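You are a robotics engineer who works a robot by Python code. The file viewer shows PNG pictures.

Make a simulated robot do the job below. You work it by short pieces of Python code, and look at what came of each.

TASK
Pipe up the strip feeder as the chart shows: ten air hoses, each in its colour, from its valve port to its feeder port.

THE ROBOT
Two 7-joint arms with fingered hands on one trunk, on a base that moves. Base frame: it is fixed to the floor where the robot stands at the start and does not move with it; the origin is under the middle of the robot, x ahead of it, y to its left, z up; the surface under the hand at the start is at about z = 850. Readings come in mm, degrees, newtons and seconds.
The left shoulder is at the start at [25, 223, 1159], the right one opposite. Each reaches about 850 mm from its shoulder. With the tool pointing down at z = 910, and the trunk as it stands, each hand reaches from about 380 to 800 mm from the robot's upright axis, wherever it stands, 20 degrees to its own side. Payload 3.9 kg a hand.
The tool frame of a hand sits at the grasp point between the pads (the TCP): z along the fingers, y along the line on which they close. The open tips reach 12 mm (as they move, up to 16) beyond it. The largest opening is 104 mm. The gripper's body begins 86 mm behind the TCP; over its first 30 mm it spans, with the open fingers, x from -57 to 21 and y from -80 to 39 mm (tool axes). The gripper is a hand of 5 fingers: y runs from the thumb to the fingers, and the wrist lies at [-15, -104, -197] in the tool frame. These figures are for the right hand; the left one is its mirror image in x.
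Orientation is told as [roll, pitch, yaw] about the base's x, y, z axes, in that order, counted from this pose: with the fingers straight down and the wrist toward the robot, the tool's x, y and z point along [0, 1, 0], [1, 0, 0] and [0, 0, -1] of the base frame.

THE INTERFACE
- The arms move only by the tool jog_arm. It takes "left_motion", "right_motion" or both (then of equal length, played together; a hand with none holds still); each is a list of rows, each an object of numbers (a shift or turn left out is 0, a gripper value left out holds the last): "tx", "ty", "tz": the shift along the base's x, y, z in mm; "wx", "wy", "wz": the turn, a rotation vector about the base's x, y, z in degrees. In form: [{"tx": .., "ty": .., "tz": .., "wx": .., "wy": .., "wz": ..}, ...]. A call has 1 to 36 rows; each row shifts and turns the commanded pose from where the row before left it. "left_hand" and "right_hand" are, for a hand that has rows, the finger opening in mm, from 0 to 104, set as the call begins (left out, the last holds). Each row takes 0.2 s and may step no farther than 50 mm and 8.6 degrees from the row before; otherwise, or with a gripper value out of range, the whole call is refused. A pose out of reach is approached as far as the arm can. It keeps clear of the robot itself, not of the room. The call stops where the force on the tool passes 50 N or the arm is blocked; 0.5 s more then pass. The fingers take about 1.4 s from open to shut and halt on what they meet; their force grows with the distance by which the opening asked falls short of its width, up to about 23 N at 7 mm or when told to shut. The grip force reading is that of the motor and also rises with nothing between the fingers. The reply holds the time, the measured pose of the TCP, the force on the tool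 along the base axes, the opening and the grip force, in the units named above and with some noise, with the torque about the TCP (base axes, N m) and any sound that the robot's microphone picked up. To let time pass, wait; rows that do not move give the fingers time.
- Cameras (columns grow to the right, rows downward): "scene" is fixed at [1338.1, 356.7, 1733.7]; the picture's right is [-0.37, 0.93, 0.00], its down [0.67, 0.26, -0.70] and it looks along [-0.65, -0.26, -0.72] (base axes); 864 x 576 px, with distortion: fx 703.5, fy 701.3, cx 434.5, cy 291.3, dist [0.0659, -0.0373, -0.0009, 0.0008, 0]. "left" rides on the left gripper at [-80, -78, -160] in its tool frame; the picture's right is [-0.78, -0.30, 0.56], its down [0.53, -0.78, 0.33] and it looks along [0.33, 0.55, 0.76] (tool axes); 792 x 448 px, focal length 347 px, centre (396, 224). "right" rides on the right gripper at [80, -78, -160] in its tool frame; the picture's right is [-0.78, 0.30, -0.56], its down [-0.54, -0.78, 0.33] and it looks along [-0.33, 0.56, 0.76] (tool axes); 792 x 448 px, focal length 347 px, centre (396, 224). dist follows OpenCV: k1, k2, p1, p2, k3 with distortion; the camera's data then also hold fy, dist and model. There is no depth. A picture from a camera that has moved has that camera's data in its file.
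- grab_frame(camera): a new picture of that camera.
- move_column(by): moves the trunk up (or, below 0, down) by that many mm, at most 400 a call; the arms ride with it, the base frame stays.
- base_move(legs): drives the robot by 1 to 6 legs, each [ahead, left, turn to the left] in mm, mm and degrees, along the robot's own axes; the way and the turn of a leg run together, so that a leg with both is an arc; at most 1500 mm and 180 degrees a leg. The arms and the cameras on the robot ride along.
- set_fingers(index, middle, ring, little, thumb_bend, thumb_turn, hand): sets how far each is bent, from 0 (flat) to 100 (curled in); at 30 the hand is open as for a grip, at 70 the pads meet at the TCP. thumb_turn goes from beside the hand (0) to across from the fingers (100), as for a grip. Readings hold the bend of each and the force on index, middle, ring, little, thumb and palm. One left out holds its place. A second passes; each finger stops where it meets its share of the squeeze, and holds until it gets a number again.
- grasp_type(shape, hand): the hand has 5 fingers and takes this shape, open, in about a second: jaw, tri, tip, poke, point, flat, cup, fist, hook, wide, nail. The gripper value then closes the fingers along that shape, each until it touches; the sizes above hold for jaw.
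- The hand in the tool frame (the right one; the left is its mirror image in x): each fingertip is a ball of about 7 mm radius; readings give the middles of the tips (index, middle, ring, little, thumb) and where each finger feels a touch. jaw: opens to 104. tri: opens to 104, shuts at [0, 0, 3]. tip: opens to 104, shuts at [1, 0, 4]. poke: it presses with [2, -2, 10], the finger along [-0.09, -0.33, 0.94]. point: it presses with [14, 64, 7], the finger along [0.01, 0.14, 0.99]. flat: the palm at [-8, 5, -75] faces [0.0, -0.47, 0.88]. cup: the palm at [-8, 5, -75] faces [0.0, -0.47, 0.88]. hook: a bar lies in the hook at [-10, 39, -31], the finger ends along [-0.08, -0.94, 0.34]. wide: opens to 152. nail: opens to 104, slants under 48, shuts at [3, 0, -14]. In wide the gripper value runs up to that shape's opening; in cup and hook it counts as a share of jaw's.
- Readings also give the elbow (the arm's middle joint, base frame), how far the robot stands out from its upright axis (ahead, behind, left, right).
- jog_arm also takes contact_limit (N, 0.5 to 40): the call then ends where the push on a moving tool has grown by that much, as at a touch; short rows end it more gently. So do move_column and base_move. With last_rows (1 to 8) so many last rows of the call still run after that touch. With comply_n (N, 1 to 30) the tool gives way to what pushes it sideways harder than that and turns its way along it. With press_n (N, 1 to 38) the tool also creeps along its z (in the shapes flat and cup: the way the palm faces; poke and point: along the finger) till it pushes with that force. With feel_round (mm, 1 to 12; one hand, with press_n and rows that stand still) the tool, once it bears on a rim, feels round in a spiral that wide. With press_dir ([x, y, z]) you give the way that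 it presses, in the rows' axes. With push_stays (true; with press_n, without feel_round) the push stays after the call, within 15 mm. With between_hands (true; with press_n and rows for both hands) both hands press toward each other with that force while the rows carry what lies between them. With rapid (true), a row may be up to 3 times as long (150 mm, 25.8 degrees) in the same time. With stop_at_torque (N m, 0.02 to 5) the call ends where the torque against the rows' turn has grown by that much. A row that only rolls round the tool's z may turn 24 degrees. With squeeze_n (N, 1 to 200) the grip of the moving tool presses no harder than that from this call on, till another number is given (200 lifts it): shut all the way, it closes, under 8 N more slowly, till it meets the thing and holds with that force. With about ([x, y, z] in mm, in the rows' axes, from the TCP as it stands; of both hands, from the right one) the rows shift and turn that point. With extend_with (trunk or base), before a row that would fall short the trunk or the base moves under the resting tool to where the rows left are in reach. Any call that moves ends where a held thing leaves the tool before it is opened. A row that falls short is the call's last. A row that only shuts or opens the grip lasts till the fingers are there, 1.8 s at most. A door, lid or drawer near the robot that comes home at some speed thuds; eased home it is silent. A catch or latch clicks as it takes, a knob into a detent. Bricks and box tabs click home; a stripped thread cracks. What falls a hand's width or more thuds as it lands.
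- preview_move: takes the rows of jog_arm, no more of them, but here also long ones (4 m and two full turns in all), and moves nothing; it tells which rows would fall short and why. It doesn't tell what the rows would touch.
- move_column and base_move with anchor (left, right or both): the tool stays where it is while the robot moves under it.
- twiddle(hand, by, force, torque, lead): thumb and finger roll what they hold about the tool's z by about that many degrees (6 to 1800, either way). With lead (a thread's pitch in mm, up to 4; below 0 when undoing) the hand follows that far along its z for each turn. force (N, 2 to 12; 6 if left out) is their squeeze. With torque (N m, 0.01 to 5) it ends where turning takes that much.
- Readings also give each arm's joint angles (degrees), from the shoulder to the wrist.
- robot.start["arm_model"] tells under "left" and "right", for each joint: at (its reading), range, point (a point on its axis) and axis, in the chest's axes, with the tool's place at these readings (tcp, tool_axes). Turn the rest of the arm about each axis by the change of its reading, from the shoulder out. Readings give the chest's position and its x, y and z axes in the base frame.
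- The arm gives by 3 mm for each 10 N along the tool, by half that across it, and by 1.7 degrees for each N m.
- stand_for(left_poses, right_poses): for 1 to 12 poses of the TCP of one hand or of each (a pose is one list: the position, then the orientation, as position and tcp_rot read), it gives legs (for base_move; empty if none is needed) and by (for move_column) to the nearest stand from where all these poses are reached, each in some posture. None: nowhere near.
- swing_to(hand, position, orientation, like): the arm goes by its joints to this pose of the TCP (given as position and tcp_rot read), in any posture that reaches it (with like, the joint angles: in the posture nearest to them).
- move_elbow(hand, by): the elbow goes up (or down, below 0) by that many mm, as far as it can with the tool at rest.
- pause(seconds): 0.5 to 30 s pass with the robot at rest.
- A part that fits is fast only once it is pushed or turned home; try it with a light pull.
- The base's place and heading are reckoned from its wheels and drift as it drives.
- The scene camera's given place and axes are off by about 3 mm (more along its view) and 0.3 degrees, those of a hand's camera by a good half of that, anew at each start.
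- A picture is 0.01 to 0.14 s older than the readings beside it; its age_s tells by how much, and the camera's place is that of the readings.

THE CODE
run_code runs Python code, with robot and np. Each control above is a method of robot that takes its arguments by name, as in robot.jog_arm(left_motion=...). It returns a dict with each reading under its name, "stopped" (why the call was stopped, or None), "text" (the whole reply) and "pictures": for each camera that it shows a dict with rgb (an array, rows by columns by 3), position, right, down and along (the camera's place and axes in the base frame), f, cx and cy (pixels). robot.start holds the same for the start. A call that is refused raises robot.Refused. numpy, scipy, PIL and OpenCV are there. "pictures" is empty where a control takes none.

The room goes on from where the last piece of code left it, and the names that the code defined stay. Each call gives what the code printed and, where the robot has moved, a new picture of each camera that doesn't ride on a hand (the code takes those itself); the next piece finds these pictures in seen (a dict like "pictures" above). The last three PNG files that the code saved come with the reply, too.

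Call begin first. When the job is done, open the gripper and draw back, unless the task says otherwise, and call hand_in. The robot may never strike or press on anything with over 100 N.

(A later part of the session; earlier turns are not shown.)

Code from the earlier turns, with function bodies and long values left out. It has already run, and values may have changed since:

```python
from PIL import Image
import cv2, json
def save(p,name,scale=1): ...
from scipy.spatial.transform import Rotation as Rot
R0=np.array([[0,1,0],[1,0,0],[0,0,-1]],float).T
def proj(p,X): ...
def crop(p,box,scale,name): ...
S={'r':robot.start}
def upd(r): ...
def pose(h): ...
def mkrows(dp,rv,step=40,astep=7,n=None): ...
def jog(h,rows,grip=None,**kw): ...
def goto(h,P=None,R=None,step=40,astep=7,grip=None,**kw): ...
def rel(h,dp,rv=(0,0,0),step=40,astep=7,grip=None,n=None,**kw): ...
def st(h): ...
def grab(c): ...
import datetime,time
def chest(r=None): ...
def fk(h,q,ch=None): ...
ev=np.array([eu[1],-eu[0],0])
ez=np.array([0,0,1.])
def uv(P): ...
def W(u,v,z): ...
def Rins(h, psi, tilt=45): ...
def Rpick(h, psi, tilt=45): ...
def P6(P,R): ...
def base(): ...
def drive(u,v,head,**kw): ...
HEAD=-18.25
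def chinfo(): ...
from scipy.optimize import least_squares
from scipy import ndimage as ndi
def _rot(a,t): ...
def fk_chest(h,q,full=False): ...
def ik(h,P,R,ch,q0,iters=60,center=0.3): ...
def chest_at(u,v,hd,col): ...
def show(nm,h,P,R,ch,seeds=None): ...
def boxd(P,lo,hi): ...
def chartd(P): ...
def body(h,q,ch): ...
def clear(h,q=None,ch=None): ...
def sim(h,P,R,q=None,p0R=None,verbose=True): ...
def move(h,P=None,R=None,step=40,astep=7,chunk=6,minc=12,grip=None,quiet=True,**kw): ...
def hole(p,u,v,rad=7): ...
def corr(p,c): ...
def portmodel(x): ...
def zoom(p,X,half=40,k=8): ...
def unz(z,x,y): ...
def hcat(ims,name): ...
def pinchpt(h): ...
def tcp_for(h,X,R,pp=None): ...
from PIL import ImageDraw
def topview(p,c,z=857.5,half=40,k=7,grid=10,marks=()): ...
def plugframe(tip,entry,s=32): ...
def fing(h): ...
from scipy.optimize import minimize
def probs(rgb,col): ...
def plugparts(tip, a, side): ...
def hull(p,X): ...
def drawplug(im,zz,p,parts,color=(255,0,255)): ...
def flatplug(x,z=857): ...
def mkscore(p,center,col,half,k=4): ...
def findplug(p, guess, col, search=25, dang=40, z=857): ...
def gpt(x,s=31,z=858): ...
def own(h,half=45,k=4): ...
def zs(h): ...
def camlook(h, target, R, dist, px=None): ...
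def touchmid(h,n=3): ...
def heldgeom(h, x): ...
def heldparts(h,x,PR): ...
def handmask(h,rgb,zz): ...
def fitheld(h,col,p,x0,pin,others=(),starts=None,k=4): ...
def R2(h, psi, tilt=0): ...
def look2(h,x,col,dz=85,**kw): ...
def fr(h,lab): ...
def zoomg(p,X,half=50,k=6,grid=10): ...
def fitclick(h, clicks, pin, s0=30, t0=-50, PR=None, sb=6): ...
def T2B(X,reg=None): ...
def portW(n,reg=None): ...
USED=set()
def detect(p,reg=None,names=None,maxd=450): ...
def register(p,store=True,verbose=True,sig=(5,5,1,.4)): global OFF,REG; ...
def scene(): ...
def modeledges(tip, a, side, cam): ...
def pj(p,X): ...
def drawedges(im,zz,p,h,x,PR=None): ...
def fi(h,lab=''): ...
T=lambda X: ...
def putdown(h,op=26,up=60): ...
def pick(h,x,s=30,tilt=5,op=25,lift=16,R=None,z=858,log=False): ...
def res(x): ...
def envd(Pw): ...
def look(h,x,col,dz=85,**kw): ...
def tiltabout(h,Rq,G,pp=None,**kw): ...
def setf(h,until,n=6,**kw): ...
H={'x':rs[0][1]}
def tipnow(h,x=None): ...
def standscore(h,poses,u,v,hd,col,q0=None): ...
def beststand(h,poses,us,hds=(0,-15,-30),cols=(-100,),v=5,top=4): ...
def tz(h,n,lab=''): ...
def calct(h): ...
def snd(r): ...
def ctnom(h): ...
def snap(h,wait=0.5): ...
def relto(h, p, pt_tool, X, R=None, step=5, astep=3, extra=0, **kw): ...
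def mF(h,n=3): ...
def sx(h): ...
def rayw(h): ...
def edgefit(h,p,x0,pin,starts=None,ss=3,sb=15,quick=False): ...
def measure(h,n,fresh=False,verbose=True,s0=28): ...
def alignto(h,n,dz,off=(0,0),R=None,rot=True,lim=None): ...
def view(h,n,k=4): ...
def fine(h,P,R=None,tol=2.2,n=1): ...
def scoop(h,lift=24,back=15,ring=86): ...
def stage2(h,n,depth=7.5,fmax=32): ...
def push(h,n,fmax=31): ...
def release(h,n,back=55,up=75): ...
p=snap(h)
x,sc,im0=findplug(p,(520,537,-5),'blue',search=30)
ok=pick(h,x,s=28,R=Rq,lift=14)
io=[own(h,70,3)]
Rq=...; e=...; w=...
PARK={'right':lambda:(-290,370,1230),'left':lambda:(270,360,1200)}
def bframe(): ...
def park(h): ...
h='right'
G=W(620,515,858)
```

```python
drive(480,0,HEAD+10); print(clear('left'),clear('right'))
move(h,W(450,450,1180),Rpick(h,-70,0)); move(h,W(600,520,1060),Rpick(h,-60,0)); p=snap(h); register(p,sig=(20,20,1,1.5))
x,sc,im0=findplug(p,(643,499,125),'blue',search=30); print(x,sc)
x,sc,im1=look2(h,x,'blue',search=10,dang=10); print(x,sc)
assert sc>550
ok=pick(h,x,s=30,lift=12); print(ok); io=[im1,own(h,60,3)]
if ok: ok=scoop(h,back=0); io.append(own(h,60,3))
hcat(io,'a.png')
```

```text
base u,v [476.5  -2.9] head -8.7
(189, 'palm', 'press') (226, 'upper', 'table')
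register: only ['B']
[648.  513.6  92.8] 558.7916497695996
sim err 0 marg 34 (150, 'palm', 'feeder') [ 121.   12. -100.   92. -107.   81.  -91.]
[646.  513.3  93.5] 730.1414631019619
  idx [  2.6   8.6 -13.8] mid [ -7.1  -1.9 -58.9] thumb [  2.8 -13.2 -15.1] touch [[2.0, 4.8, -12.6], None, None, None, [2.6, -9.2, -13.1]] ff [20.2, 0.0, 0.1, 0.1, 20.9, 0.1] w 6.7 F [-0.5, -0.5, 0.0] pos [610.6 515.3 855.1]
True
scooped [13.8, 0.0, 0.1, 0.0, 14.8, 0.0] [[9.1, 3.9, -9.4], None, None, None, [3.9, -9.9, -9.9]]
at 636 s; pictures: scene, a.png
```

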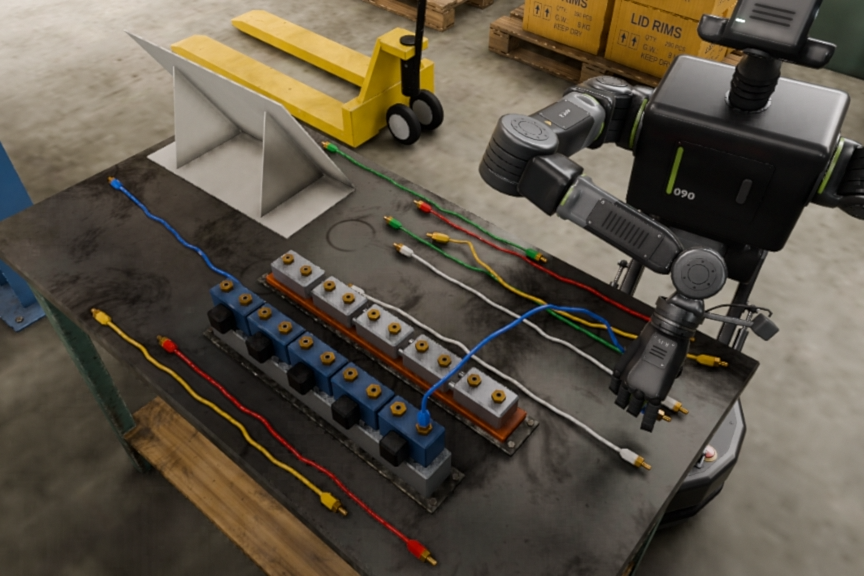

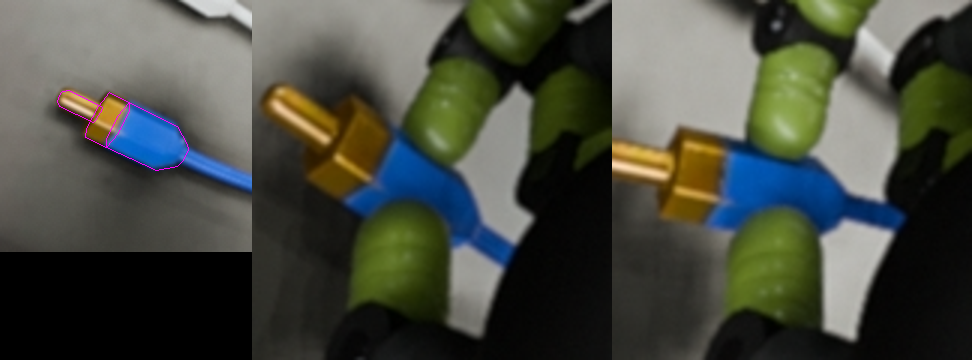

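```python
def fitnow(h,s0=30,wide=True):
    H['pin']=touchmid(h,3)[0]; p=snap(h); rs=edgefit(h,p,[0,0,0,s0],H['pin'],sb=25); H['x']=rs[0][1]; H['p']=p; print('pin',H['pin'],[(round(-f),np.round(x_).tolist()) for f,x_ in rs[:3]])
    im,zz=zoom(p,(415,275) if h=='left' else (376,275),60,3); return drawedges(im,zz,p,h,H['x'])
import inspect
_ef=edgefit
def edgefit(h,p,x0,pin,starts=None,ss=3,sb=20):
    P,R=p['tool']; x0_,y0_=(300 if h=='left' else 272),170; rgb=p['rgb'][y0_:y0_+220,x0_:x0_+220]; lab=cv2.cvtColor((rgb/255.).astype(np.float32)**0.7,cv2.COLOR_RGB2LAB)
    hm=handmask(h,np.array(Image.fromarray(rgb).resize((440,440))),(x0_,y0_,2))[::2,::2]; care=cv2.GaussianBlur((~ndi.binary_dilation(hm,iterations=2)).astype(np.float32),(0,0),1); wv=rayw(h)
    def grads(sig):
        b=cv2.GaussianBlur(lab,(0,0),sig); return np.dstack([cv2.Sobel(b,cv2.CV_32F,1,0)/8*sig,cv2.Sobel(b,cv2.CV_32F,0,1)/8*sig,care])
    def cost(x,Gm):
        tip,a,side=heldgeom(h,x); X,T,w=modeledges(P+R@tip,R@a,R@side,p['position']); U=pj(p,X); D=pj(p,X+T)-U; D/=np.linalg.norm(D,axis=1)[:,None]+1e-9; U=U-[x0_,y0_]
        u=np.clip(U[:,0],0,218); v=np.clip(U[:,1],0,218); i=u.astype(int); j=v.astype(int); fu=(u-i)[:,None]; fv=(v-j)[:,None]
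        g=Gm[j,i]*(1-fu)*(1-fv)+Gm[j,i+1]*fu*(1-fv)+Gm[j+1,i]*(1-fu)*fv+Gm[j+1,i+1]*fu*fv
        gn=np.linalg.norm(-g[:,:3]*D[:,1:]+g[:,3:6]*D[:,:1],axis=1); gt=np.linalg.norm(g[:,:3]*D[:,:1]+g[:,3:6]*D[:,1:],axis=1)
        f=np.sqrt(np.minimum(gn,9))*(gn/(gn+gt+0.3)); c=g[:,6]; d=x[:3]-pin; da=d@wv; dl=d@a
        return -(w*(c*f+(1-c)*0.8)).sum()/w.sum()*100+0.5*((da/0.5)**2+(dl/0.5)**2+(d@d)/2.0**2+((x[3]-x0[3])/ss)**2+(x[5]/sb)**2)
    G3,G2,G1=grads(3.0),grads(1.8),grads(0.9); res=[]
    def opt(x,Gm,sc,n): 
        o=minimize(cost,x,args=(Gm,),method='Nelder-Mead',options=dict(initial_simplex=x+np.r_[np.zeros((1,7)),np.diag([1,1,1,1.5,6,4,15])*sc],maxfev=n,xatol=.05,fatol=.05,adaptive=True)); return o.fun,o.x
    if starts is None:
        c=[np.r_[pin+[0,dy,0],x0[3]+ds,t,b,ro] for dy in (0,2) for ds in (-4,0,4) for t in range(-85,-10,8) for b in (-22,-15,-8,-1,6,13,20) for ro in (15,45)]
        c.sort(key=lambda x:cost(x,G3)); starts=[]
        for x in c:
            if all(abs(x[4]-s[4])+abs(x[5]-s[5])+abs(x[3]-s[3])>9 for s in starts): starts.append(x)
            if len(starts)==7: break
    for s0 in starts:
        f,x=opt(np.array(s0,float),G2,1,220); x[6]=min((x[6]+d for d in range(0,60,10)),key=lambda r:cost(np.r_[x[:6],r],G1))
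        f,x=opt(x,G1,.6,260); res.append((f,x))
    res.sort(key=lambda r:r[0]); res[0]=opt(res[0][1],G1,.4,260); res[0][1][6]%=60; return res
t0=time.time(); i0=fitnow(h,32); print(time.time()-t0)
jog(h,[{}]*5,squeeze_n=8); setf(h,lambda f:f[2][2]<-37,n=5,ring=89,little=90); fr(h,''); i1=fitnow(h,32); hcat([i0,i1],'a.png')
```

```text
pin [  6.4  -3.1 -10.2] [(196, [6.0, -5.0, -9.0, 30.0, -64.0, -5.0, 3.0]), (195, [6.0, -5.0, -9.0, 30.0, -65.0, -5.0, 63.0]), (187, [6.0, -4.0, -10.0, 30.0, -62.0, -7.0, 63.0])]
12.367218494415283
 [75.0, 100.0, 87.0, 89.0, 50.0, 100.0] mid [ -7.1  -1.9 -58.9] ring [-24.2 -17.2 -37.5] lit [-31.8 -15.  -46.9] ff [8.8, 0.1, 0.1, 0.0, 9.4, 0.0] [[9.0, 2.8, -9.8], None, None, None, [2.2, -9.2, -10.3]] None
pin [  5.9  -3.4 -10.1] [(203, [6.0, -4.0, -10.0, 31.0, -62.0, -12.0, 45.0]), (203, [6.0, -4.0, -10.0, 31.0, -61.0, -12.0, 45.0]), (203, [6.0, -4.0, -10.0, 31.0, -61.0, -12.0, 45.0])]
at 641 s; pictures: scene, a.png
```

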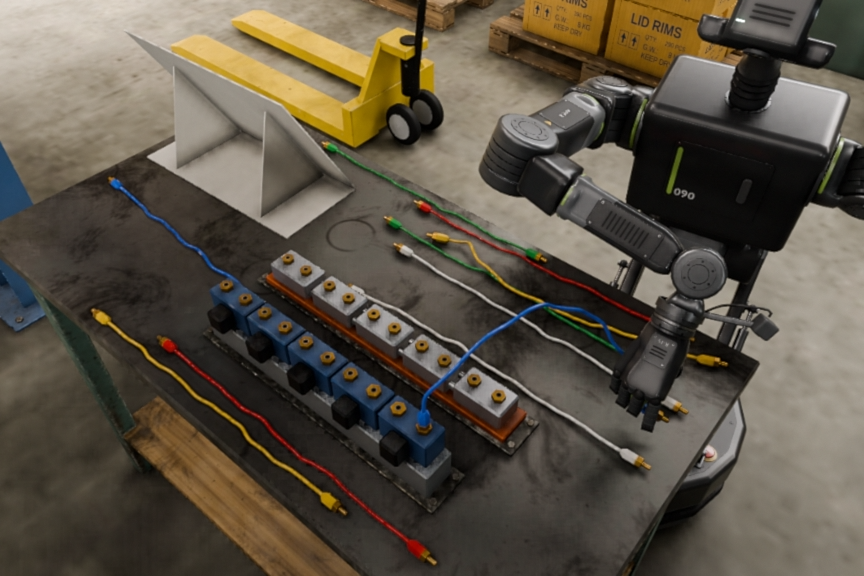

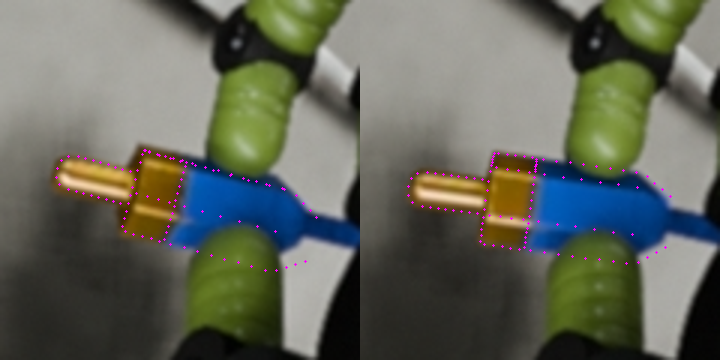

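```python
P,R=pose(h); move(h,W(570,530,980),Rpick(h,-80,35),step=15,astep=4)
jog(h,[{}]*2,squeeze_n=12); setf(h,lambda f:f[2][2]<-47,n=6,ring=95,little=95); fr(h,''); i1=fitnow(h,31); hcat([i1,zoom(scene(),pose(h)[0],45,4)[0]],'a.png')
```

```text
[75.0, 100.0, 92.0, 95.0, 50.0, 100.0] mid [ -7.8  -1.8 -59.1] ring [-23.4 -17.5 -48.3] lit [-33.4 -13.  -58.1] ff [7.2, 0.1, 0.1, 0.1, 7.2, 0.0] [[8.4, 3.2, -10.1], None, None, None, [2.0, -10.4, -12.1]] None
pin [  5.2  -3.7 -10.8] [(178, [5.0, -4.0, -11.0, 32.0, -43.0, -12.0, 28.0]), (178, [5.0, -4.0, -11.0, 32.0, -43.0, -12.0, 28.0]), (178, [5.0, -4.0, -11.0, 32.0, -43.0, -12.0, 28.0])]
at 648 s; pictures: scene, a.png
```

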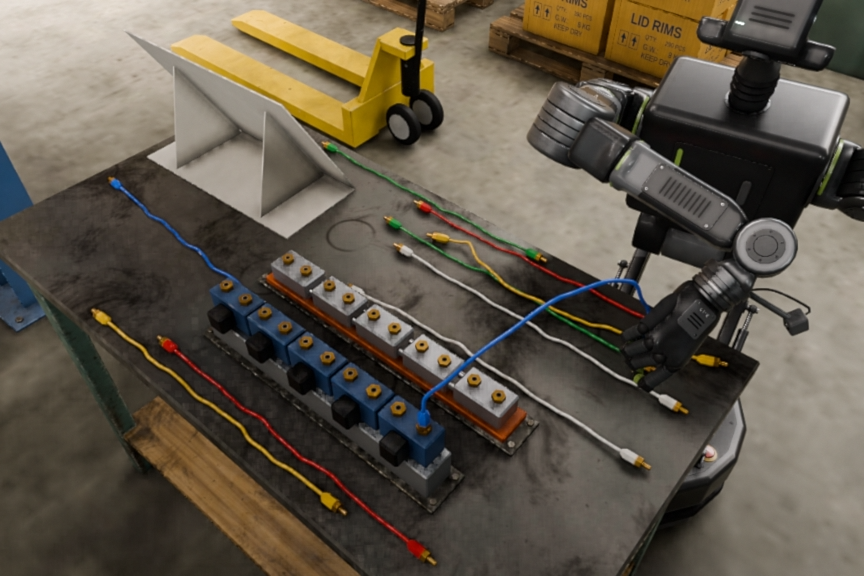

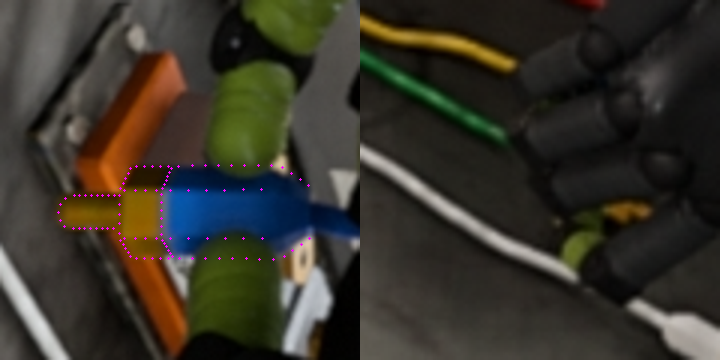

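```python
def Rfor(h,th,x=None):
    x=H['x'] if x is None else x; tip,a,_=heldgeom(h,x); R=Rpick(h,th,-x[4]); return Rot.align_vectors([[0,0,-1]],[R@a])[0].as_matrix()@R
def Pfor(h,n,R,dz=20): return portW(n)+[0,0,dz]-R@heldgeom(h,H['x'])[0]
for th in (-20,-35,-50):
    R=Rfor(h,th); print(th); beststand(h,[(Pfor(h,'F',R),R)],(120,180,240,300,360),(-30,-15,0,15),top=2)
```

```text
-20
(np.float64(26.6), 120, 0, -100, array([ 126.,    9., -118.,   86., -131.,   31., -145.]))
(np.float64(24.3), 180, 0, -100, array([ 126.,   19., -119.,   93., -133.,   29., -148.]))
-35
(np.float64(28.9), 180, 0, -100, array([ 124.,   15., -114.,   93., -135.,   49., -139.]))
(np.float64(27.4), 120, 0, -100, array([ 124.,    4., -114.,   84., -132.,   50., -137.]))
-50
(np.float64(31.5), 120, 15, -100, array([ 125.,   17., -115.,   95., -132.,   74., -126.]))
(np.float64(30.2), 180, 0, -100, array([ 124.,    7., -114.,   88., -132.,   64., -131.]))
at 648 s; pictures: none, as the robot has not moved
```

```python
R=Rfor(h,-35); sim(h,W(500,560,1010),R); move(h,W(500,560,1010),R,step=15,astep=4)
drive(200,0,HEAD,); print(uv(pose(h)[0]),clear('left'),clear('right'))
R=Rfor(h,-25); Pw=Pfor(h,'F',R,45); sim(h,Pw,R); move(h,Pw,R,step=12,astep=4)
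p=snap(h); register(p,sig=(20,20,1,1.5)); measure(h,'F',True,s0=31); hcat(view(h,'F'),'a.png'); save(H['p'],'b.png')
```

```text
sim err 0 marg 22 (175, 'palm', 'feeder') [ 133.   30. -109.  118. -131.   68. -133.]
base u,v [194.6   4.1] head -18.2
[ 124.9  560.6 1009.8] (247, 'upper', 'table') (146, 'fore', 'chart')
sim err 0 marg 19 (102, 'fore', 'chart') [ 126.   22. -112.   94. -128.   38. -153.]
reg [-10.7  -8.   -1.5  -1.2] ['5', 'C', 'D', 'E', 'F', 'G'] med res 0.16
reg [-10.7  -7.9  -1.5  -1.2] ['5', 'C', 'D', 'E', 'F', 'G'] med res 0.13
pin [  5.3  -3.6 -11.1] held [  4.7  -4.1 -10.8  32.3 -41.6  -9.9  32.3] score 197 tip-port [ 2.1  6.  46.2] lean [1.4 2.4]
at 659 s; pictures: scene, a.png, b.png
```

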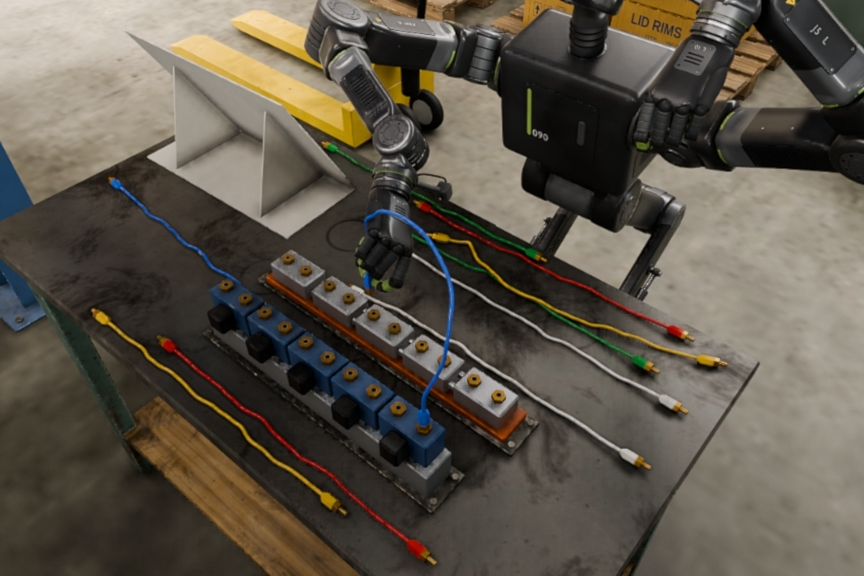

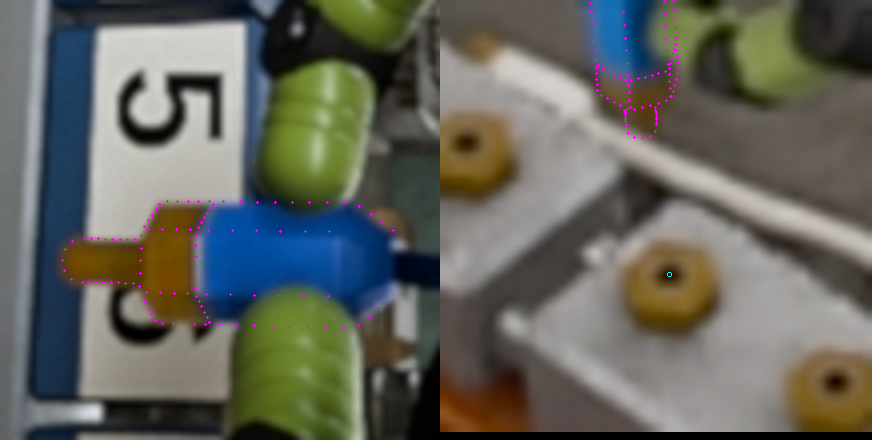

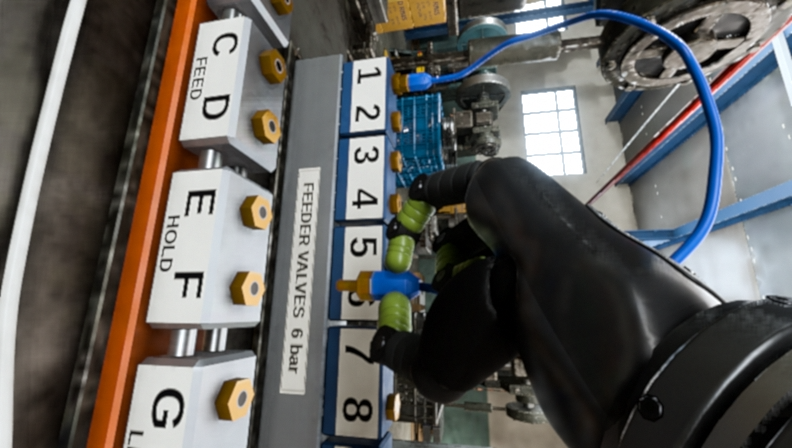

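```python
def stage1(h,n,pre=True):
    if pre: alignto(h,n,14); measure(h,n)
    for i in range(3):
        alignto(h,n,4); e,au,sc=measure(h,n)
        if np.linalg.norm(e[:2])<1.0 and np.linalg.norm(au)<2.5: break
    ims=view(h,n); z0=e[2]; F0=mF(h)
    r=jog(h,mkrows(W(-e[0],-e[1],0),(0,0,0),n=1)+mkrows((0,0,-(z0+7)),(0,0,0),1.5),contact_limit=3.5)
    e,au,sc=measure(h,n); F=mF(h)-F0; print('F',F)
    if e[2]>-6 and F[2]<2.5:
        r=jog(h,mkrows((0,0,-(e[2]+8)),(0,0,0),1.5),contact_limit=3.5); e,au,sc=measure(h,n); F=mF(h)-F0; print('F',F)
    hcat(ims+view(h,n),'a.png'); return e
e=stage1(h,'F')
```

```text
reg [-11.8  -7.3  -1.8  -1.1] ['D', 'E', 'F', 'G'] med res 0.09
pin [  5.3  -3.6 -11.1] held [  4.7  -4.  -10.7  32.3 -40.9 -10.1  28.4] score 193 tip-port [-1.1  0.6 13.7] lean [-0.5 -0.2]
reg [-10.3  -6.7  -1.5  -1.2] ['D', 'E', 'F', 'G'] med res 0.09
pin [  5.3  -3.6 -11.1] held [  4.7  -4.1 -10.7  32.1 -42.3 -10.2  27.1] score 191 tip-port [-0.1 -0.7  4.6] lean [ 0.3 -1. ]
STOPPED: stopped in row 9 (right hand): the force on the tool changed by as much as was asked; the commanded pose now lies on the row's line, as far along as the tool got
reg [-10.   -6.8  -0.7  -1.2] ['D', 'E', 'F', 'G'] med res 0.08
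pin [  5.3  -3.6 -11.1] held [  4.8  -4.  -10.9  32.5 -29.5  -4.1  24.2] score 189 tip-port [ 0.2  6.9 -3.6] lean [ 0.1 13. ]
F [0.6 0.5 1.3]
STOPPED: stopped in row 3 (right hand): the force on the tool changed by as much as was asked; the commanded pose now lies on the row's line, as far along as the tool got
reg [-10.4  -6.   -1.6  -1.1] ['D', 'E', 'F', 'G'] med res 0.12
pin [  5.3  -3.6 -11.1] held [  4.7  -4.1 -10.9  32.2 -31.3  -5.2  27.8] score 187 tip-port [ 0.4  5.2 -4.2] lean [-0.1 10.9]
F [0.5 0.5 0.9]
at 669 s; pictures: scene, a.png
```

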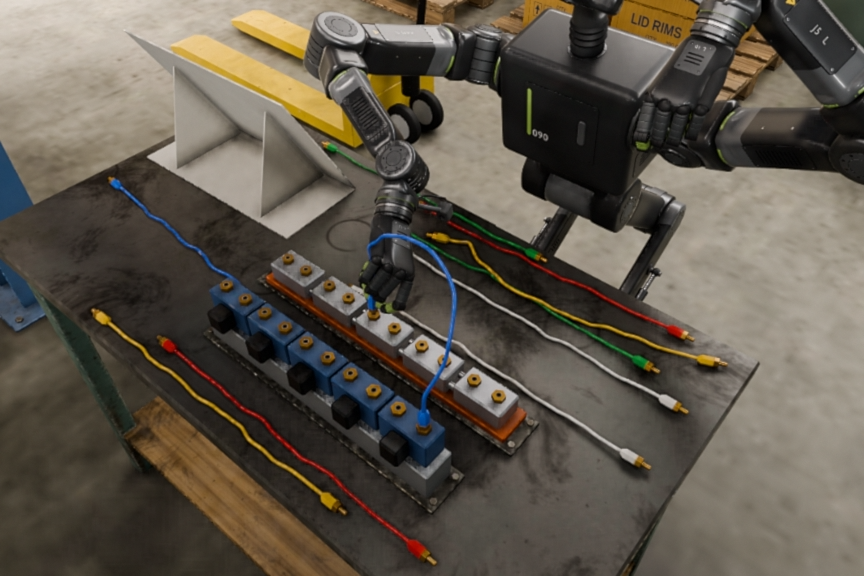

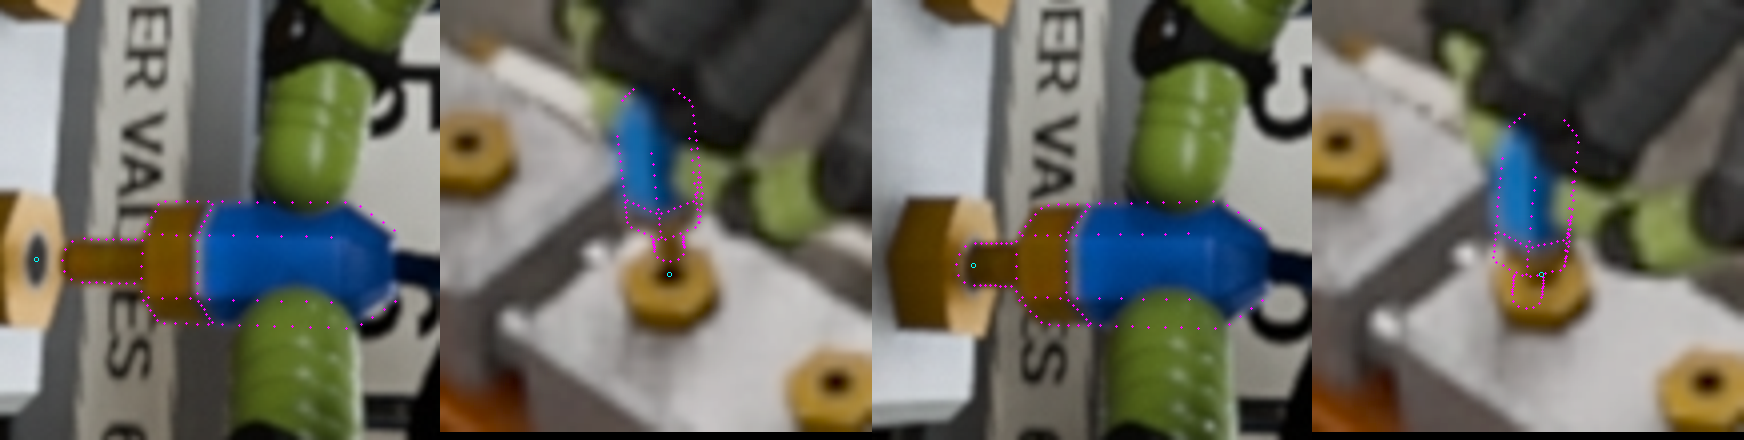

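```python
def fitdepth(h,p,n,rng=(-3,15),draw=True):
    c=proj(p,portW(n)+[0,0,20])[0]; x0_,y0_=int(c[0])-80,int(c[1])-80
    rgb=np.pad(p['rgb'],((200,200),(200,200),(0,0)),mode='edge')[y0_+200:y0_+360,x0_+200:x0_+360]; lab=cv2.cvtColor((rgb/255.).astype(np.float32)**0.7,cv2.COLOR_RGB2LAB)
    hm=handmask(h,np.array(Image.fromarray(rgb).resize((320,320))),(x0_,y0_,2))[::2,::2]; care=cv2.GaussianBlur((~ndi.binary_dilation(hm,iterations=2)).astype(np.float32),(0,0),1)
    def grads(sig):
        b=cv2.GaussianBlur(lab,(0,0),sig); return np.dstack([cv2.Sobel(b,cv2.CV_32F,1,0)/8*sig,cv2.Sobel(b,cv2.CV_32F,0,1)/8*sig,care])
    wv=portW(n)-p['position']; wv[2]=0; wv/=np.linalg.norm(wv); l=np.cross(ez,wv)
    def geo(x):
        a=-ez+np.radians(x[2])*l+np.radians(x[3])*wv; a/=np.linalg.norm(a); s=l-a*(l@a); s/=np.linalg.norm(s); s=Rot.from_rotvec(a*np.radians(x[1])).apply(s)
        X,T,w=modeledges(portW(n)+a*x[0]+l*x[4],a,s,p['position']); k=(X[:,2]-portW(n)[2])>max(0.5,13-x[0]); return X[k],T[k],w[k]
    def cost(x,Gm):
        X,T,w=geo(x); U=pj(p,X); D=pj(p,X+T)-U; D/=np.linalg.norm(D,axis=1)[:,None]+1e-9; U=U-[x0_,y0_]
        u=np.clip(U[:,0],0,158); v=np.clip(U[:,1],0,158); i=u.astype(int); j=v.astype(int); fu=(u-i)[:,None]; fv=(v-j)[:,None]
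        g=Gm[j,i]*(1-fu)*(1-fv)+Gm[j,i+1]*fu*(1-fv)+Gm[j+1,i]*(1-fu)*fv+Gm[j+1,i+1]*fu*fv
        gn=np.linalg.norm(-g[:,:3]*D[:,1:]+g[:,3:6]*D[:,:1],axis=1); gt=np.linalg.norm(g[:,:3]*D[:,:1]+g[:,3:6]*D[:,1:],axis=1)
        f=np.sqrt(np.minimum(gn,9))*(gn/(gn+gt+0.3)); c=g[:,6]
        return -(w*(c*f+(1-c)*0.8)).sum()/w.sum()*100+0.5*((x[2]/4)**2+(x[3]/1.5)**2+(x[4]/0.4)**2)
    G2,G1=grads(1.6),grads(0.9); c=sorted([np.array([d,r,a,0,0.]) for d in np.arange(rng[0],rng[1],1.5) for r in (0,15,30,45) for a in (-4,0,4)],key=lambda x:cost(x,G2))[:4]
    o=min((minimize(cost,x,args=(G1,),method='Nelder-Mead',options=dict(initial_simplex=x+np.r_[np.zeros((1,5)),np.diag([.8,8,2,1,.3])],maxfev=160,xatol=.05,fatol=.05)) for x in c),key=lambda o:o.fun)
    im,zz=zoom(p,portW(n)+[0,0,18],50,3); d=ImageDraw.Draw(im)
    for u in (proj(p,geo(o.x)[0])-np.array(zz[:2])+.5)*zz[2]: d.point([u[0],u[1]],fill=(255,0,255))
    d.text((3,3),'%s depth %.1f'%(n,o.x[0]),fill=(255,255,0)); print(n,'depth %.1f lean %.1f score %.0f'%(o.x[0],o.x[2],-o.fun))
    return o.x[0],im
def nudge(h,n,fmax=3.6,steps=5):
    F0=H.get('F0',np.zeros(3))
    for i in range(steps):
        F=np.array(S['r'].get(h+'_mean force',F0))-F0
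        r=jog(h,mkrows(np.r_[np.clip(F[:2]*0.3,-.7,.7),-1.5],(0,0,0),n=1)+[{}]*4); F=np.array(r[h+'_mean force'])-F0; print('  nudge',F,r[h+'_finger forces'][0],r[h+'_finger forces'][4])
        if F[2]>fmax or r['stopped']: break
    p=snap(h); register(p,verbose=False); return fitdepth(h,p,n)
d0,i0=fitdepth(h,H['p'],'F'); d1,i1=nudge(h,'F'); hcat([i0,i1],'a.png')
```

```text
F depth 4.5 lean -1.1 score 179
  nudge [0.9 0.5 2.8] 7.9 7.0
  nudge [0.5 0.7 3.2] 7.9 7.4
  nudge [-0.1  0.4  4. ] 7.7 7.7
F depth 6.4 lean -0.6 score 179
at 673 s; pictures: scene, a.png
```

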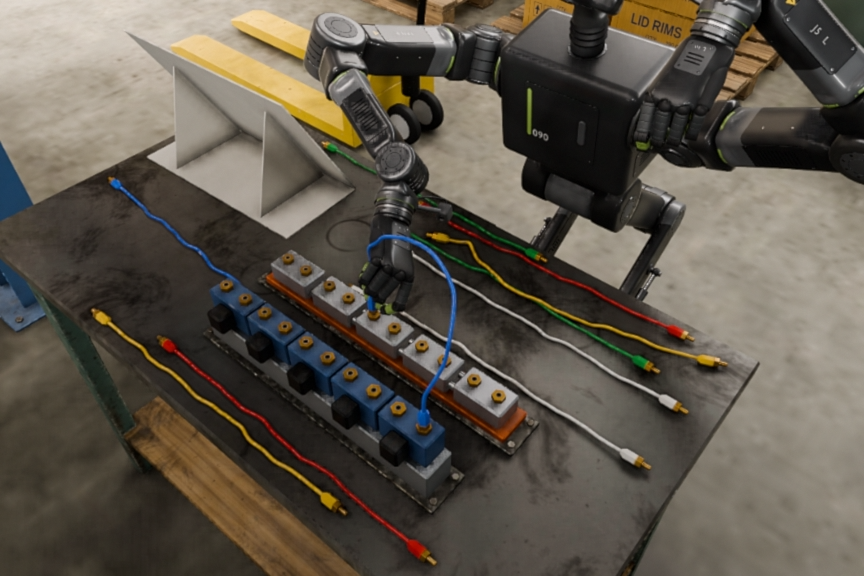

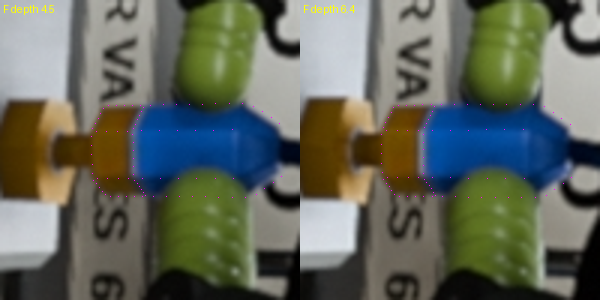

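```python
def stage2(h,n,depth=6.5):
    jog(h,mkrows((0,0,2.5),(0,0,0),n=1),squeeze_n=200)
    upd(robot.set_fingers(hand=h,thumb_bend=52,thumb_turn=97))
    rel(h,(0,0,9),step=3)
    setf(h,lambda f:f[0][1]>19,n=3,index=58)
    p=snap(h); register(p,verbose=False); P,R=p['tool']; yy=R[:,1]; ax_=np.cross(yy,ez); ax_/=np.linalg.norm(ax_); Rl=Rot.from_rotvec(-ax_*np.arcsin(yy[2])).as_matrix()@R
    relto(h,p,np.array([-5.2*sx(h),0,3.]),portW(n)+[0,0,42-depth],Rl,step=4)
    p=snap(h); register(p,verbose=False); d,im=fitdepth(h,p,n); P,R=p['tool']; e=uv(P+R@np.array([-5.2*sx(h),0,3.])-portW(n))-[0,0,42-d]; print('pinch error',e); fi(h)
    if np.linalg.norm(e)>1.2 and np.linalg.norm(e)<6: rel(h,-W(*e),n=1)
    return d,im
d,i0=stage2(h,'F',d1)
ok=push(h,'F') if d>3.5 else False
p=snap(h); register(p,verbose=False); d,i1=fitdepth(h,p,'F'); hcat([i0,i1],'a.png')
```

```text
F depth 3.3 lean 4.1 score 97
pinch error [ 0.1 -0.5 -3.7]
 [57.0, 100.0, 94.0, 95.0, 50.0, 100.0] idx [ 6.  23.5  3.9] mid [ -7.8  -1.8 -59.1] th [ -0.1 -34.9   1.5] ff [0.0, 0.0, 0.0, 0.0, 0.0, 0.0] None None
F depth 1.5 lean 6.7 score 91
at 683 s; pictures: scene, a.png
```

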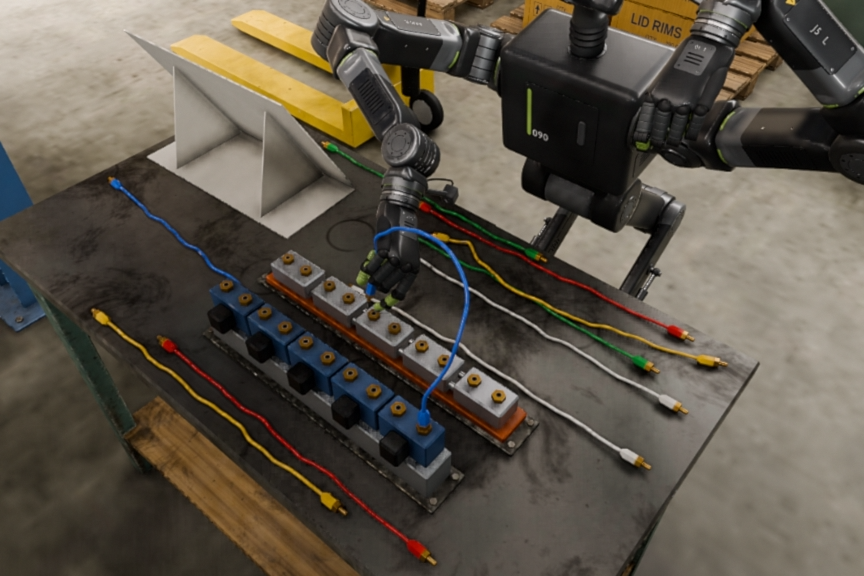

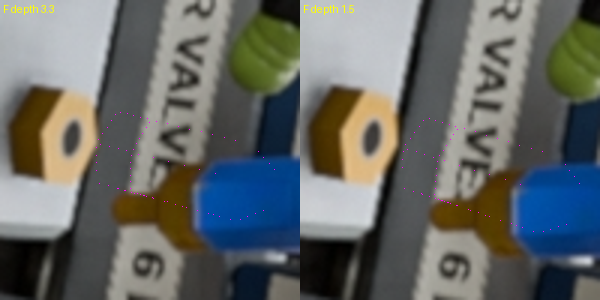

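```python
rel(h,(0,0,12),step=4)
p=snap(h); register(p); q=scene(); i1,z1=zoomg(q,portW('F')+[0,0,45],27,10); i1=Image.fromarray((255*(np.array(i1)/255.)**0.7).astype(np.uint8))
hcat([zoomg(p,(385,300),55,5)[0],i1],'a.png')
```

```text
reg [-9.8 -7.1 -2.1 -0.9] ['C', 'D', 'E', 'F', 'G'] med res 0.07
at 684 s; pictures: scene, a.png
```

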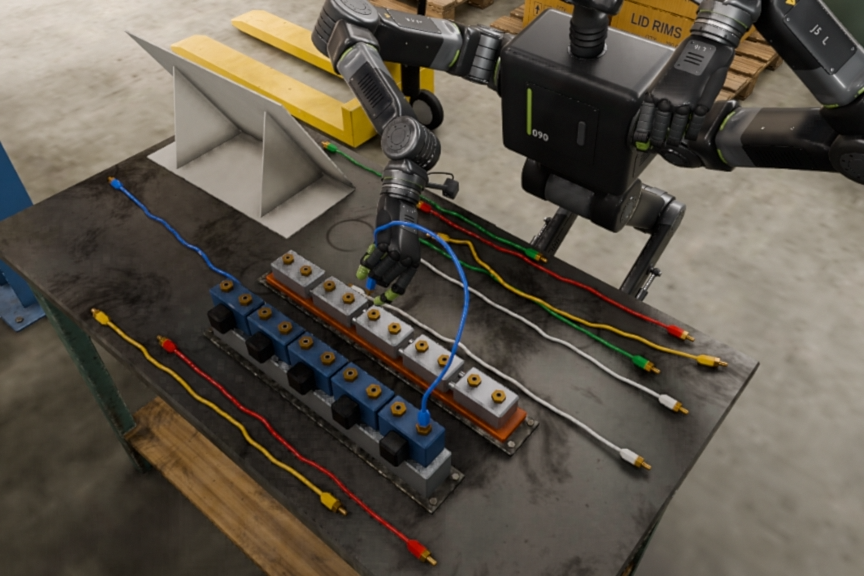

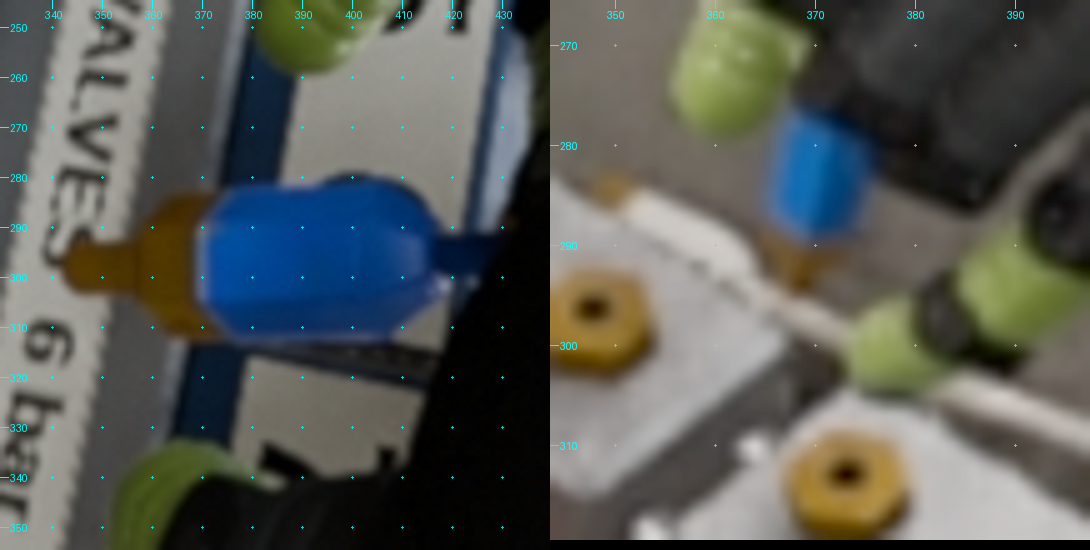

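```python
P,R=p['tool']
xx,f=fitclick(h,[(p,342.5,298,0),(p,415,296,46),(q,368,294.5,0),(q,370,286,21)],np.array([0,-10,-8.]),s0=30,t0=-25,PR=(P,R),sb=30)
def fitfree(h,clicks,PR):
    P,R=PR
    def res(x):
        tip,a,_=heldgeom(h,np.r_[x[:3],30,x[3:],0]); e=[]
        for p_,u,v,s in clicks: e+=list(proj(p_,P+R@(tip-a*s))[0]-[u,v])
        return e
    o=least_squares(res,[0,-8,-8,-25,0]); return np.r_[o.x[:3],30,o.x[3:],30],o.fun
xx,f=fitfree(h,[(p,342.5,298,0),(p,415,296,46),(q,368,294.5,0),(q,370.2,285.5,21)],(P,R)); print(xx,f)
rs=edgefit(h,p,xx,xx[:3],starts=[xx]); print(rs[0]); H['x']=rs[0][1]; H['p']=p
tip,a,_=heldgeom(h,H['x']); print([(s,np.round(tip-a*s,1).tolist()) for s in (0,13.5,21,30,40)])
hcat(view(h,'F'),'a.png')
```

```text
[  4.4  -9.7  -7.1  30.  -25.9  -4.7  30. ] [-0.   0.2  0.1  0.1 -0.   0.6  0.7  0. ]
(np.float64(-200.86395337566714), array([  4. ,  -9.6,  -7.1,  29. , -26.5,  -4.5,  33.7]))
[(0, [16.9, -11.9, 18.8]), (13.5, [10.9, -10.8, 6.8]), (21, [7.6, -10.3, 0.1]), (30, [3.6, -9.5, -7.9]), (40, [-0.9, -8.8, -16.9])]
at 684 s; pictures: a.png
```

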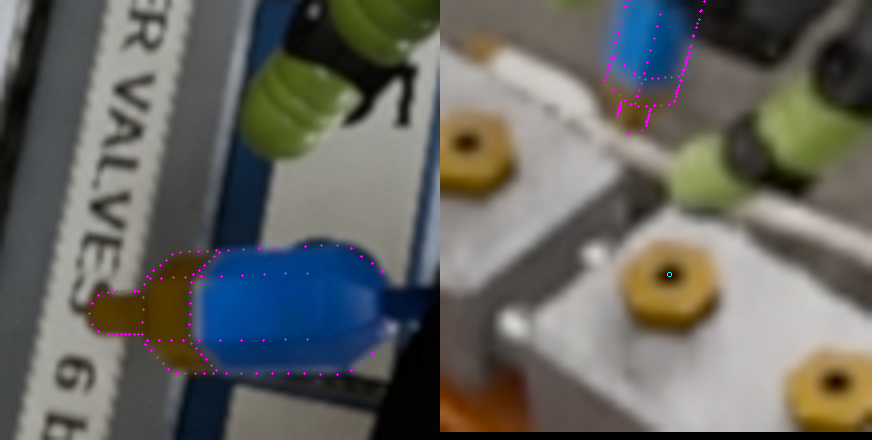

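```python
jog(h,[{}],squeeze_n=14)
upd(robot.set_fingers(hand=h,thumb_turn=95)); fi(h)
for i in range(6):
    r=upd(robot.set_fingers(hand=h,index=76,thumb_bend=76)); 
    if r[h+'_finger forces'][4]>4: break
fi(h); upd(robot.pause(seconds=1)); fi(h)
i0=fitnow(h,20); q=scene(); hcat([i0]+view(h,'F'),'a.png')
```

```text
[57.0, 100.0, 94.0, 95.0, 50.0, 98.0] idx [ 6.  23.5  3.9] mid [ -7.8  -1.8 -59.1] th [  2.8 -34.9   2. ] ff [0.0, 0.0, 0.0, 0.1, 0.0, 0.1] None None
 [70.0, 100.0, 94.0, 95.0, 67.0, 99.0] idx [ 5.9 10.3  0.8] mid [ -7.8  -1.8 -59.1] th [  5.7 -12.5   2.9] ff [7.9, 0.1, 0.1, 0.0, 8.3, 0.1] [[5.6, 7.0, 1.1], None, None, None, [6.1, -7.0, 3.3]] None
 [70.0, 100.0, 94.0, 95.0, 67.0, 98.0] idx [ 6.7 11.2  0.6] mid [ -7.8  -1.8 -59.1] th [  7.  -11.7   2.8] ff [8.7, 0.0, 0.1, 0.0, 9.1, 0.1] [[7.4, 7.5, 0.7], None, None, None, [6.5, -7.1, 3.5]] None
pin [ 6.8 -0.1  2.3] [(182, [7.0, 1.0, 2.0, 23.0, -30.0, 7.0, 7.0]), (182, [7.0, 1.0, 2.0, 23.0, -30.0, 7.0, 67.0]), (182, [7.0, 1.0, 2.0, 23.0, -30.0, 7.0, 67.0])]
at 693 s; pictures: scene, a.png
```

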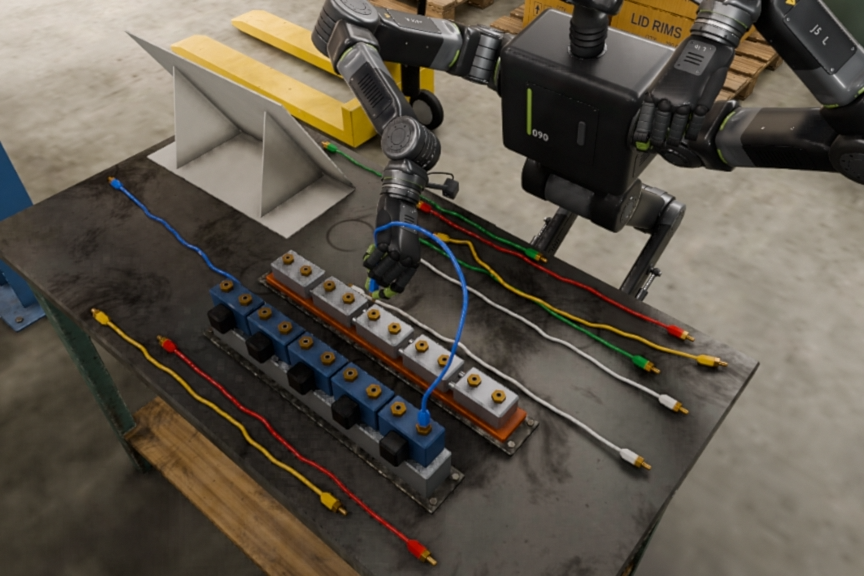

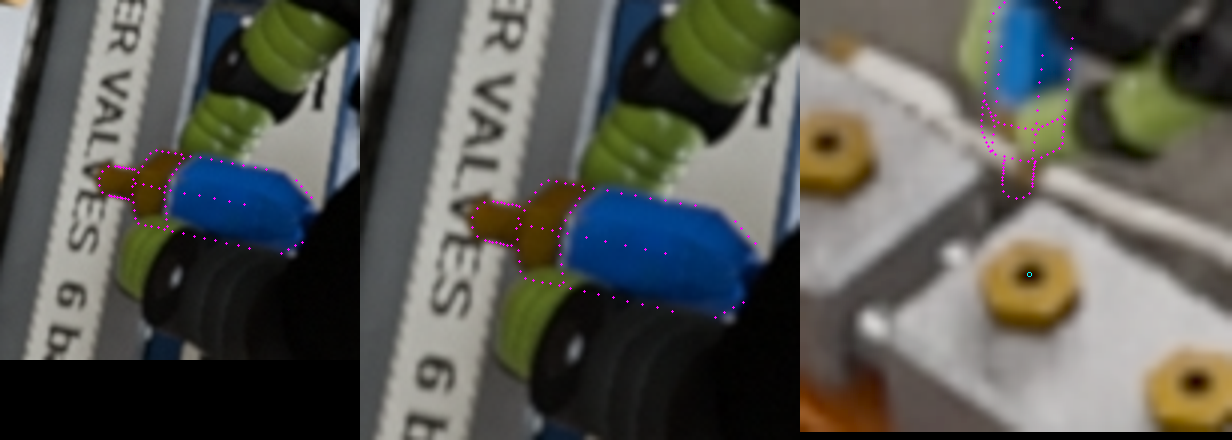

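```python
def rayfix(h,dx,dy,k=8):
    # real minus model offset in the scene zoom (px at zoom k) -> slide the model along the hand camera's ray
    P,R=H['p']['tool']; q=scene(); w=rayw(h); X=P+R@H['x'][:3]; g=(proj(q,X+R@w)[0]-proj(q,X)[0]); t=(np.array([dx,dy])/k)@g/(g@g)
    print('along ray %.1f'%t,'px/mm',np.round(g,2).tolist()); H['x'][:3]+=w*t; H['pin']=H['pin']+w*t
def stage1(h,n,pre=True,fmax=3.6):
    if pre: alignto(h,n,14); measure(h,n)
    for i in range(3):
        alignto(h,n,4); e,au,sc=measure(h,n)
        if np.linalg.norm(e[:2])<1.0 and np.linalg.norm(au)<2.5: break
    ims=view(h,n); H['F0']=mF(h,4)
    r=jog(h,mkrows(W(-e[0],-e[1],0),(0,0,0),n=1)+mkrows((0,0,-(e[2]+5)),(0,0,0),1.5),contact_limit=3.5); mF(h)
    p=snap(h); register(p,verbose=False); d,im=fitdepth(h,p,n); ims.append(im)
    if d>2.2: d,im=nudge(h,n,fmax); ims.append(im)
    hcat(ims,'a.png'); return d
rayfix(h,-8,-25)
alignto(h,'F',12); measure(h,'F'); hcat(view(h,'F'),'a.png')
```

```text
along ray -2.8 px/mm [-0.4, 0.5]
Traceback (most recent call last):
  File "code89", line 17, in <module>
    alignto(h,'F',12); measure(h,'F'); hcat(view(h,'F'),'a.png')
    ~~~~~~~^^^^^^^^^^
  File "code75", line 40, in alignto
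    if e>4 or w[0]<5: raise RuntimeError('align: err %.0f %s q %s'%(e,w,np.round(q_)))
                      ^^^^^^^^^^^^^^^^^^^^^^^^^^^^^^^^^^^^^^^^^^^^^^^^^^^^^^^^^^^^^^^^
RuntimeError: align: err 58 (97, 'fore', 'chart') q [ 124.   15. -109.   78.  -91.   49. -172.]
at 695 s; pictures: none, as the robot has not moved
```

```python
for th in (-35,-45,-55,-65):
    R=Rfor(h,th); sim(h,Pfor(h,'F',R,25),R)
alignto(h,'F',25,R=Rfor(h,-55)); measure(h,'F'); alignto(h,'F',9); measure(h,'F'); hcat(view(h,'F',5),'a.png')
```

```text
sim err 12 marg 0 (108, 'palm', 'feeder') [ 125.   12. -108.   77.  -95.   56. -172.]
sim err 0 marg 6 (108, 'palm', 'feeder') [ 125.    9. -108.   75.  -99.   62. -165.]
sim err 0 marg 10 (107, 'palm', 'feeder') [ 124.    6. -108.   72. -101.   69. -156.]
sim err 0 marg 11 (106, 'palm', 'feeder') [ 124.    2. -108.   67. -102.   75. -149.]
reg [-9.4 -5.8 -0.5 -1.1] ['3', 'D', 'E', 'F', 'G', 'H'] med res 0.10
pin [ 8.  -1.2  0.1] held [  8.   -0.3  -0.2  23.  -30.6   6.4   7.5] score 176 tip-port [-0.4 -1.  26. ] lean [ 0.4 -0.3]
reg [-10.1  -6.5  -1.4  -1.1] ['D', 'E', 'F', 'G', 'H'] med res 0.05
pin [ 8.  -1.2  0.1] held [  8.2  -0.2  -0.2  22.7 -30.    8.6   8.8] score 168 tip-port [0.3 0.3 9.6] lean [0.7 2. ]
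at 707 s; pictures: scene, a.png
```

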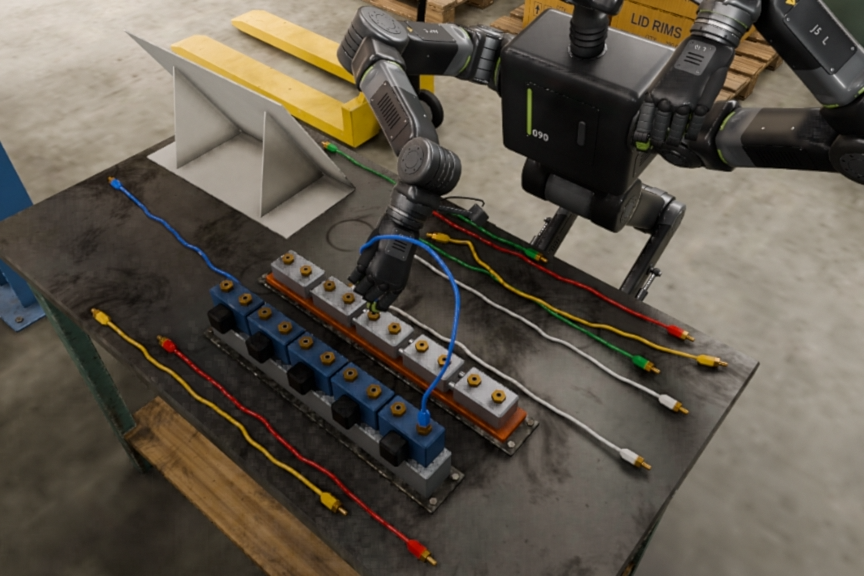

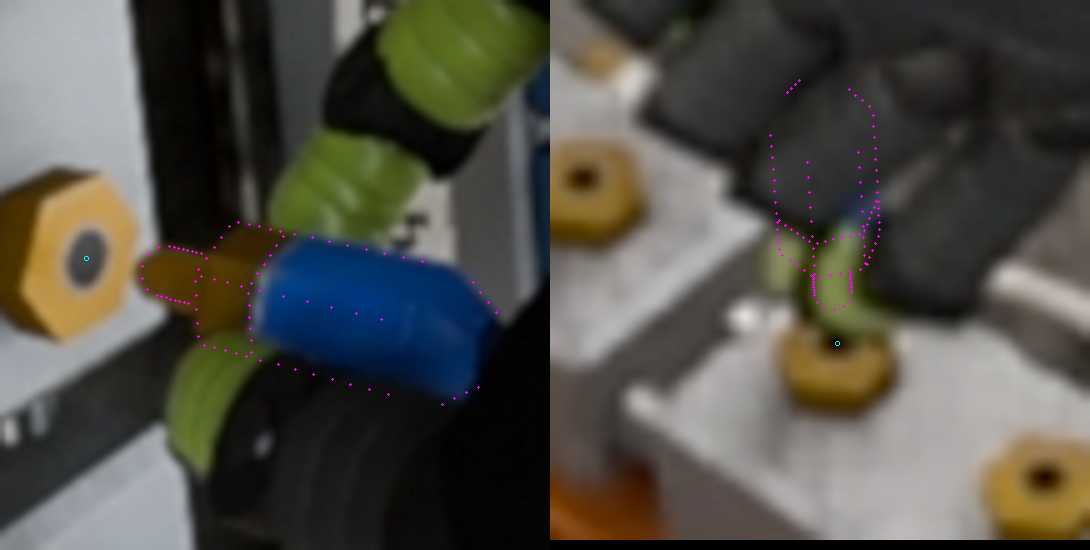

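```python
d=stage1(h,'F',pre=False,fmax=4.5)
```

```text
reg [-10.7  -7.2  -1.4  -1. ] ['D', 'E', 'F', 'G', 'H'] med res 0.07
pin [ 8.  -1.2  0.1] held [  7.9  -0.4  -0.1  23.  -28.6   7.7   8.1] score 168 tip-port [-0.7  0.7  3.6] lean [-1.7  0.1]
reg [-9.9 -6.2 -2.5 -1.1] ['D', 'E', 'F', 'G', 'H'] med res 0.08
pin [ 8.  -1.2  0.1] held [  7.8  -0.2  -0.1  23.  -28.6   7.4   7.8] score 171 tip-port [-0.3 -0.3  4.1] lean [-0.2 -0.4]
STOPPED: stopped in row 8 (right hand): the force on the tool changed by as much as was asked; the commanded pose now lies on the row's line, as far along as the tool got
F depth -0.1 lean -1.2 score 139
at 720 s; pictures: scene, a.png
```

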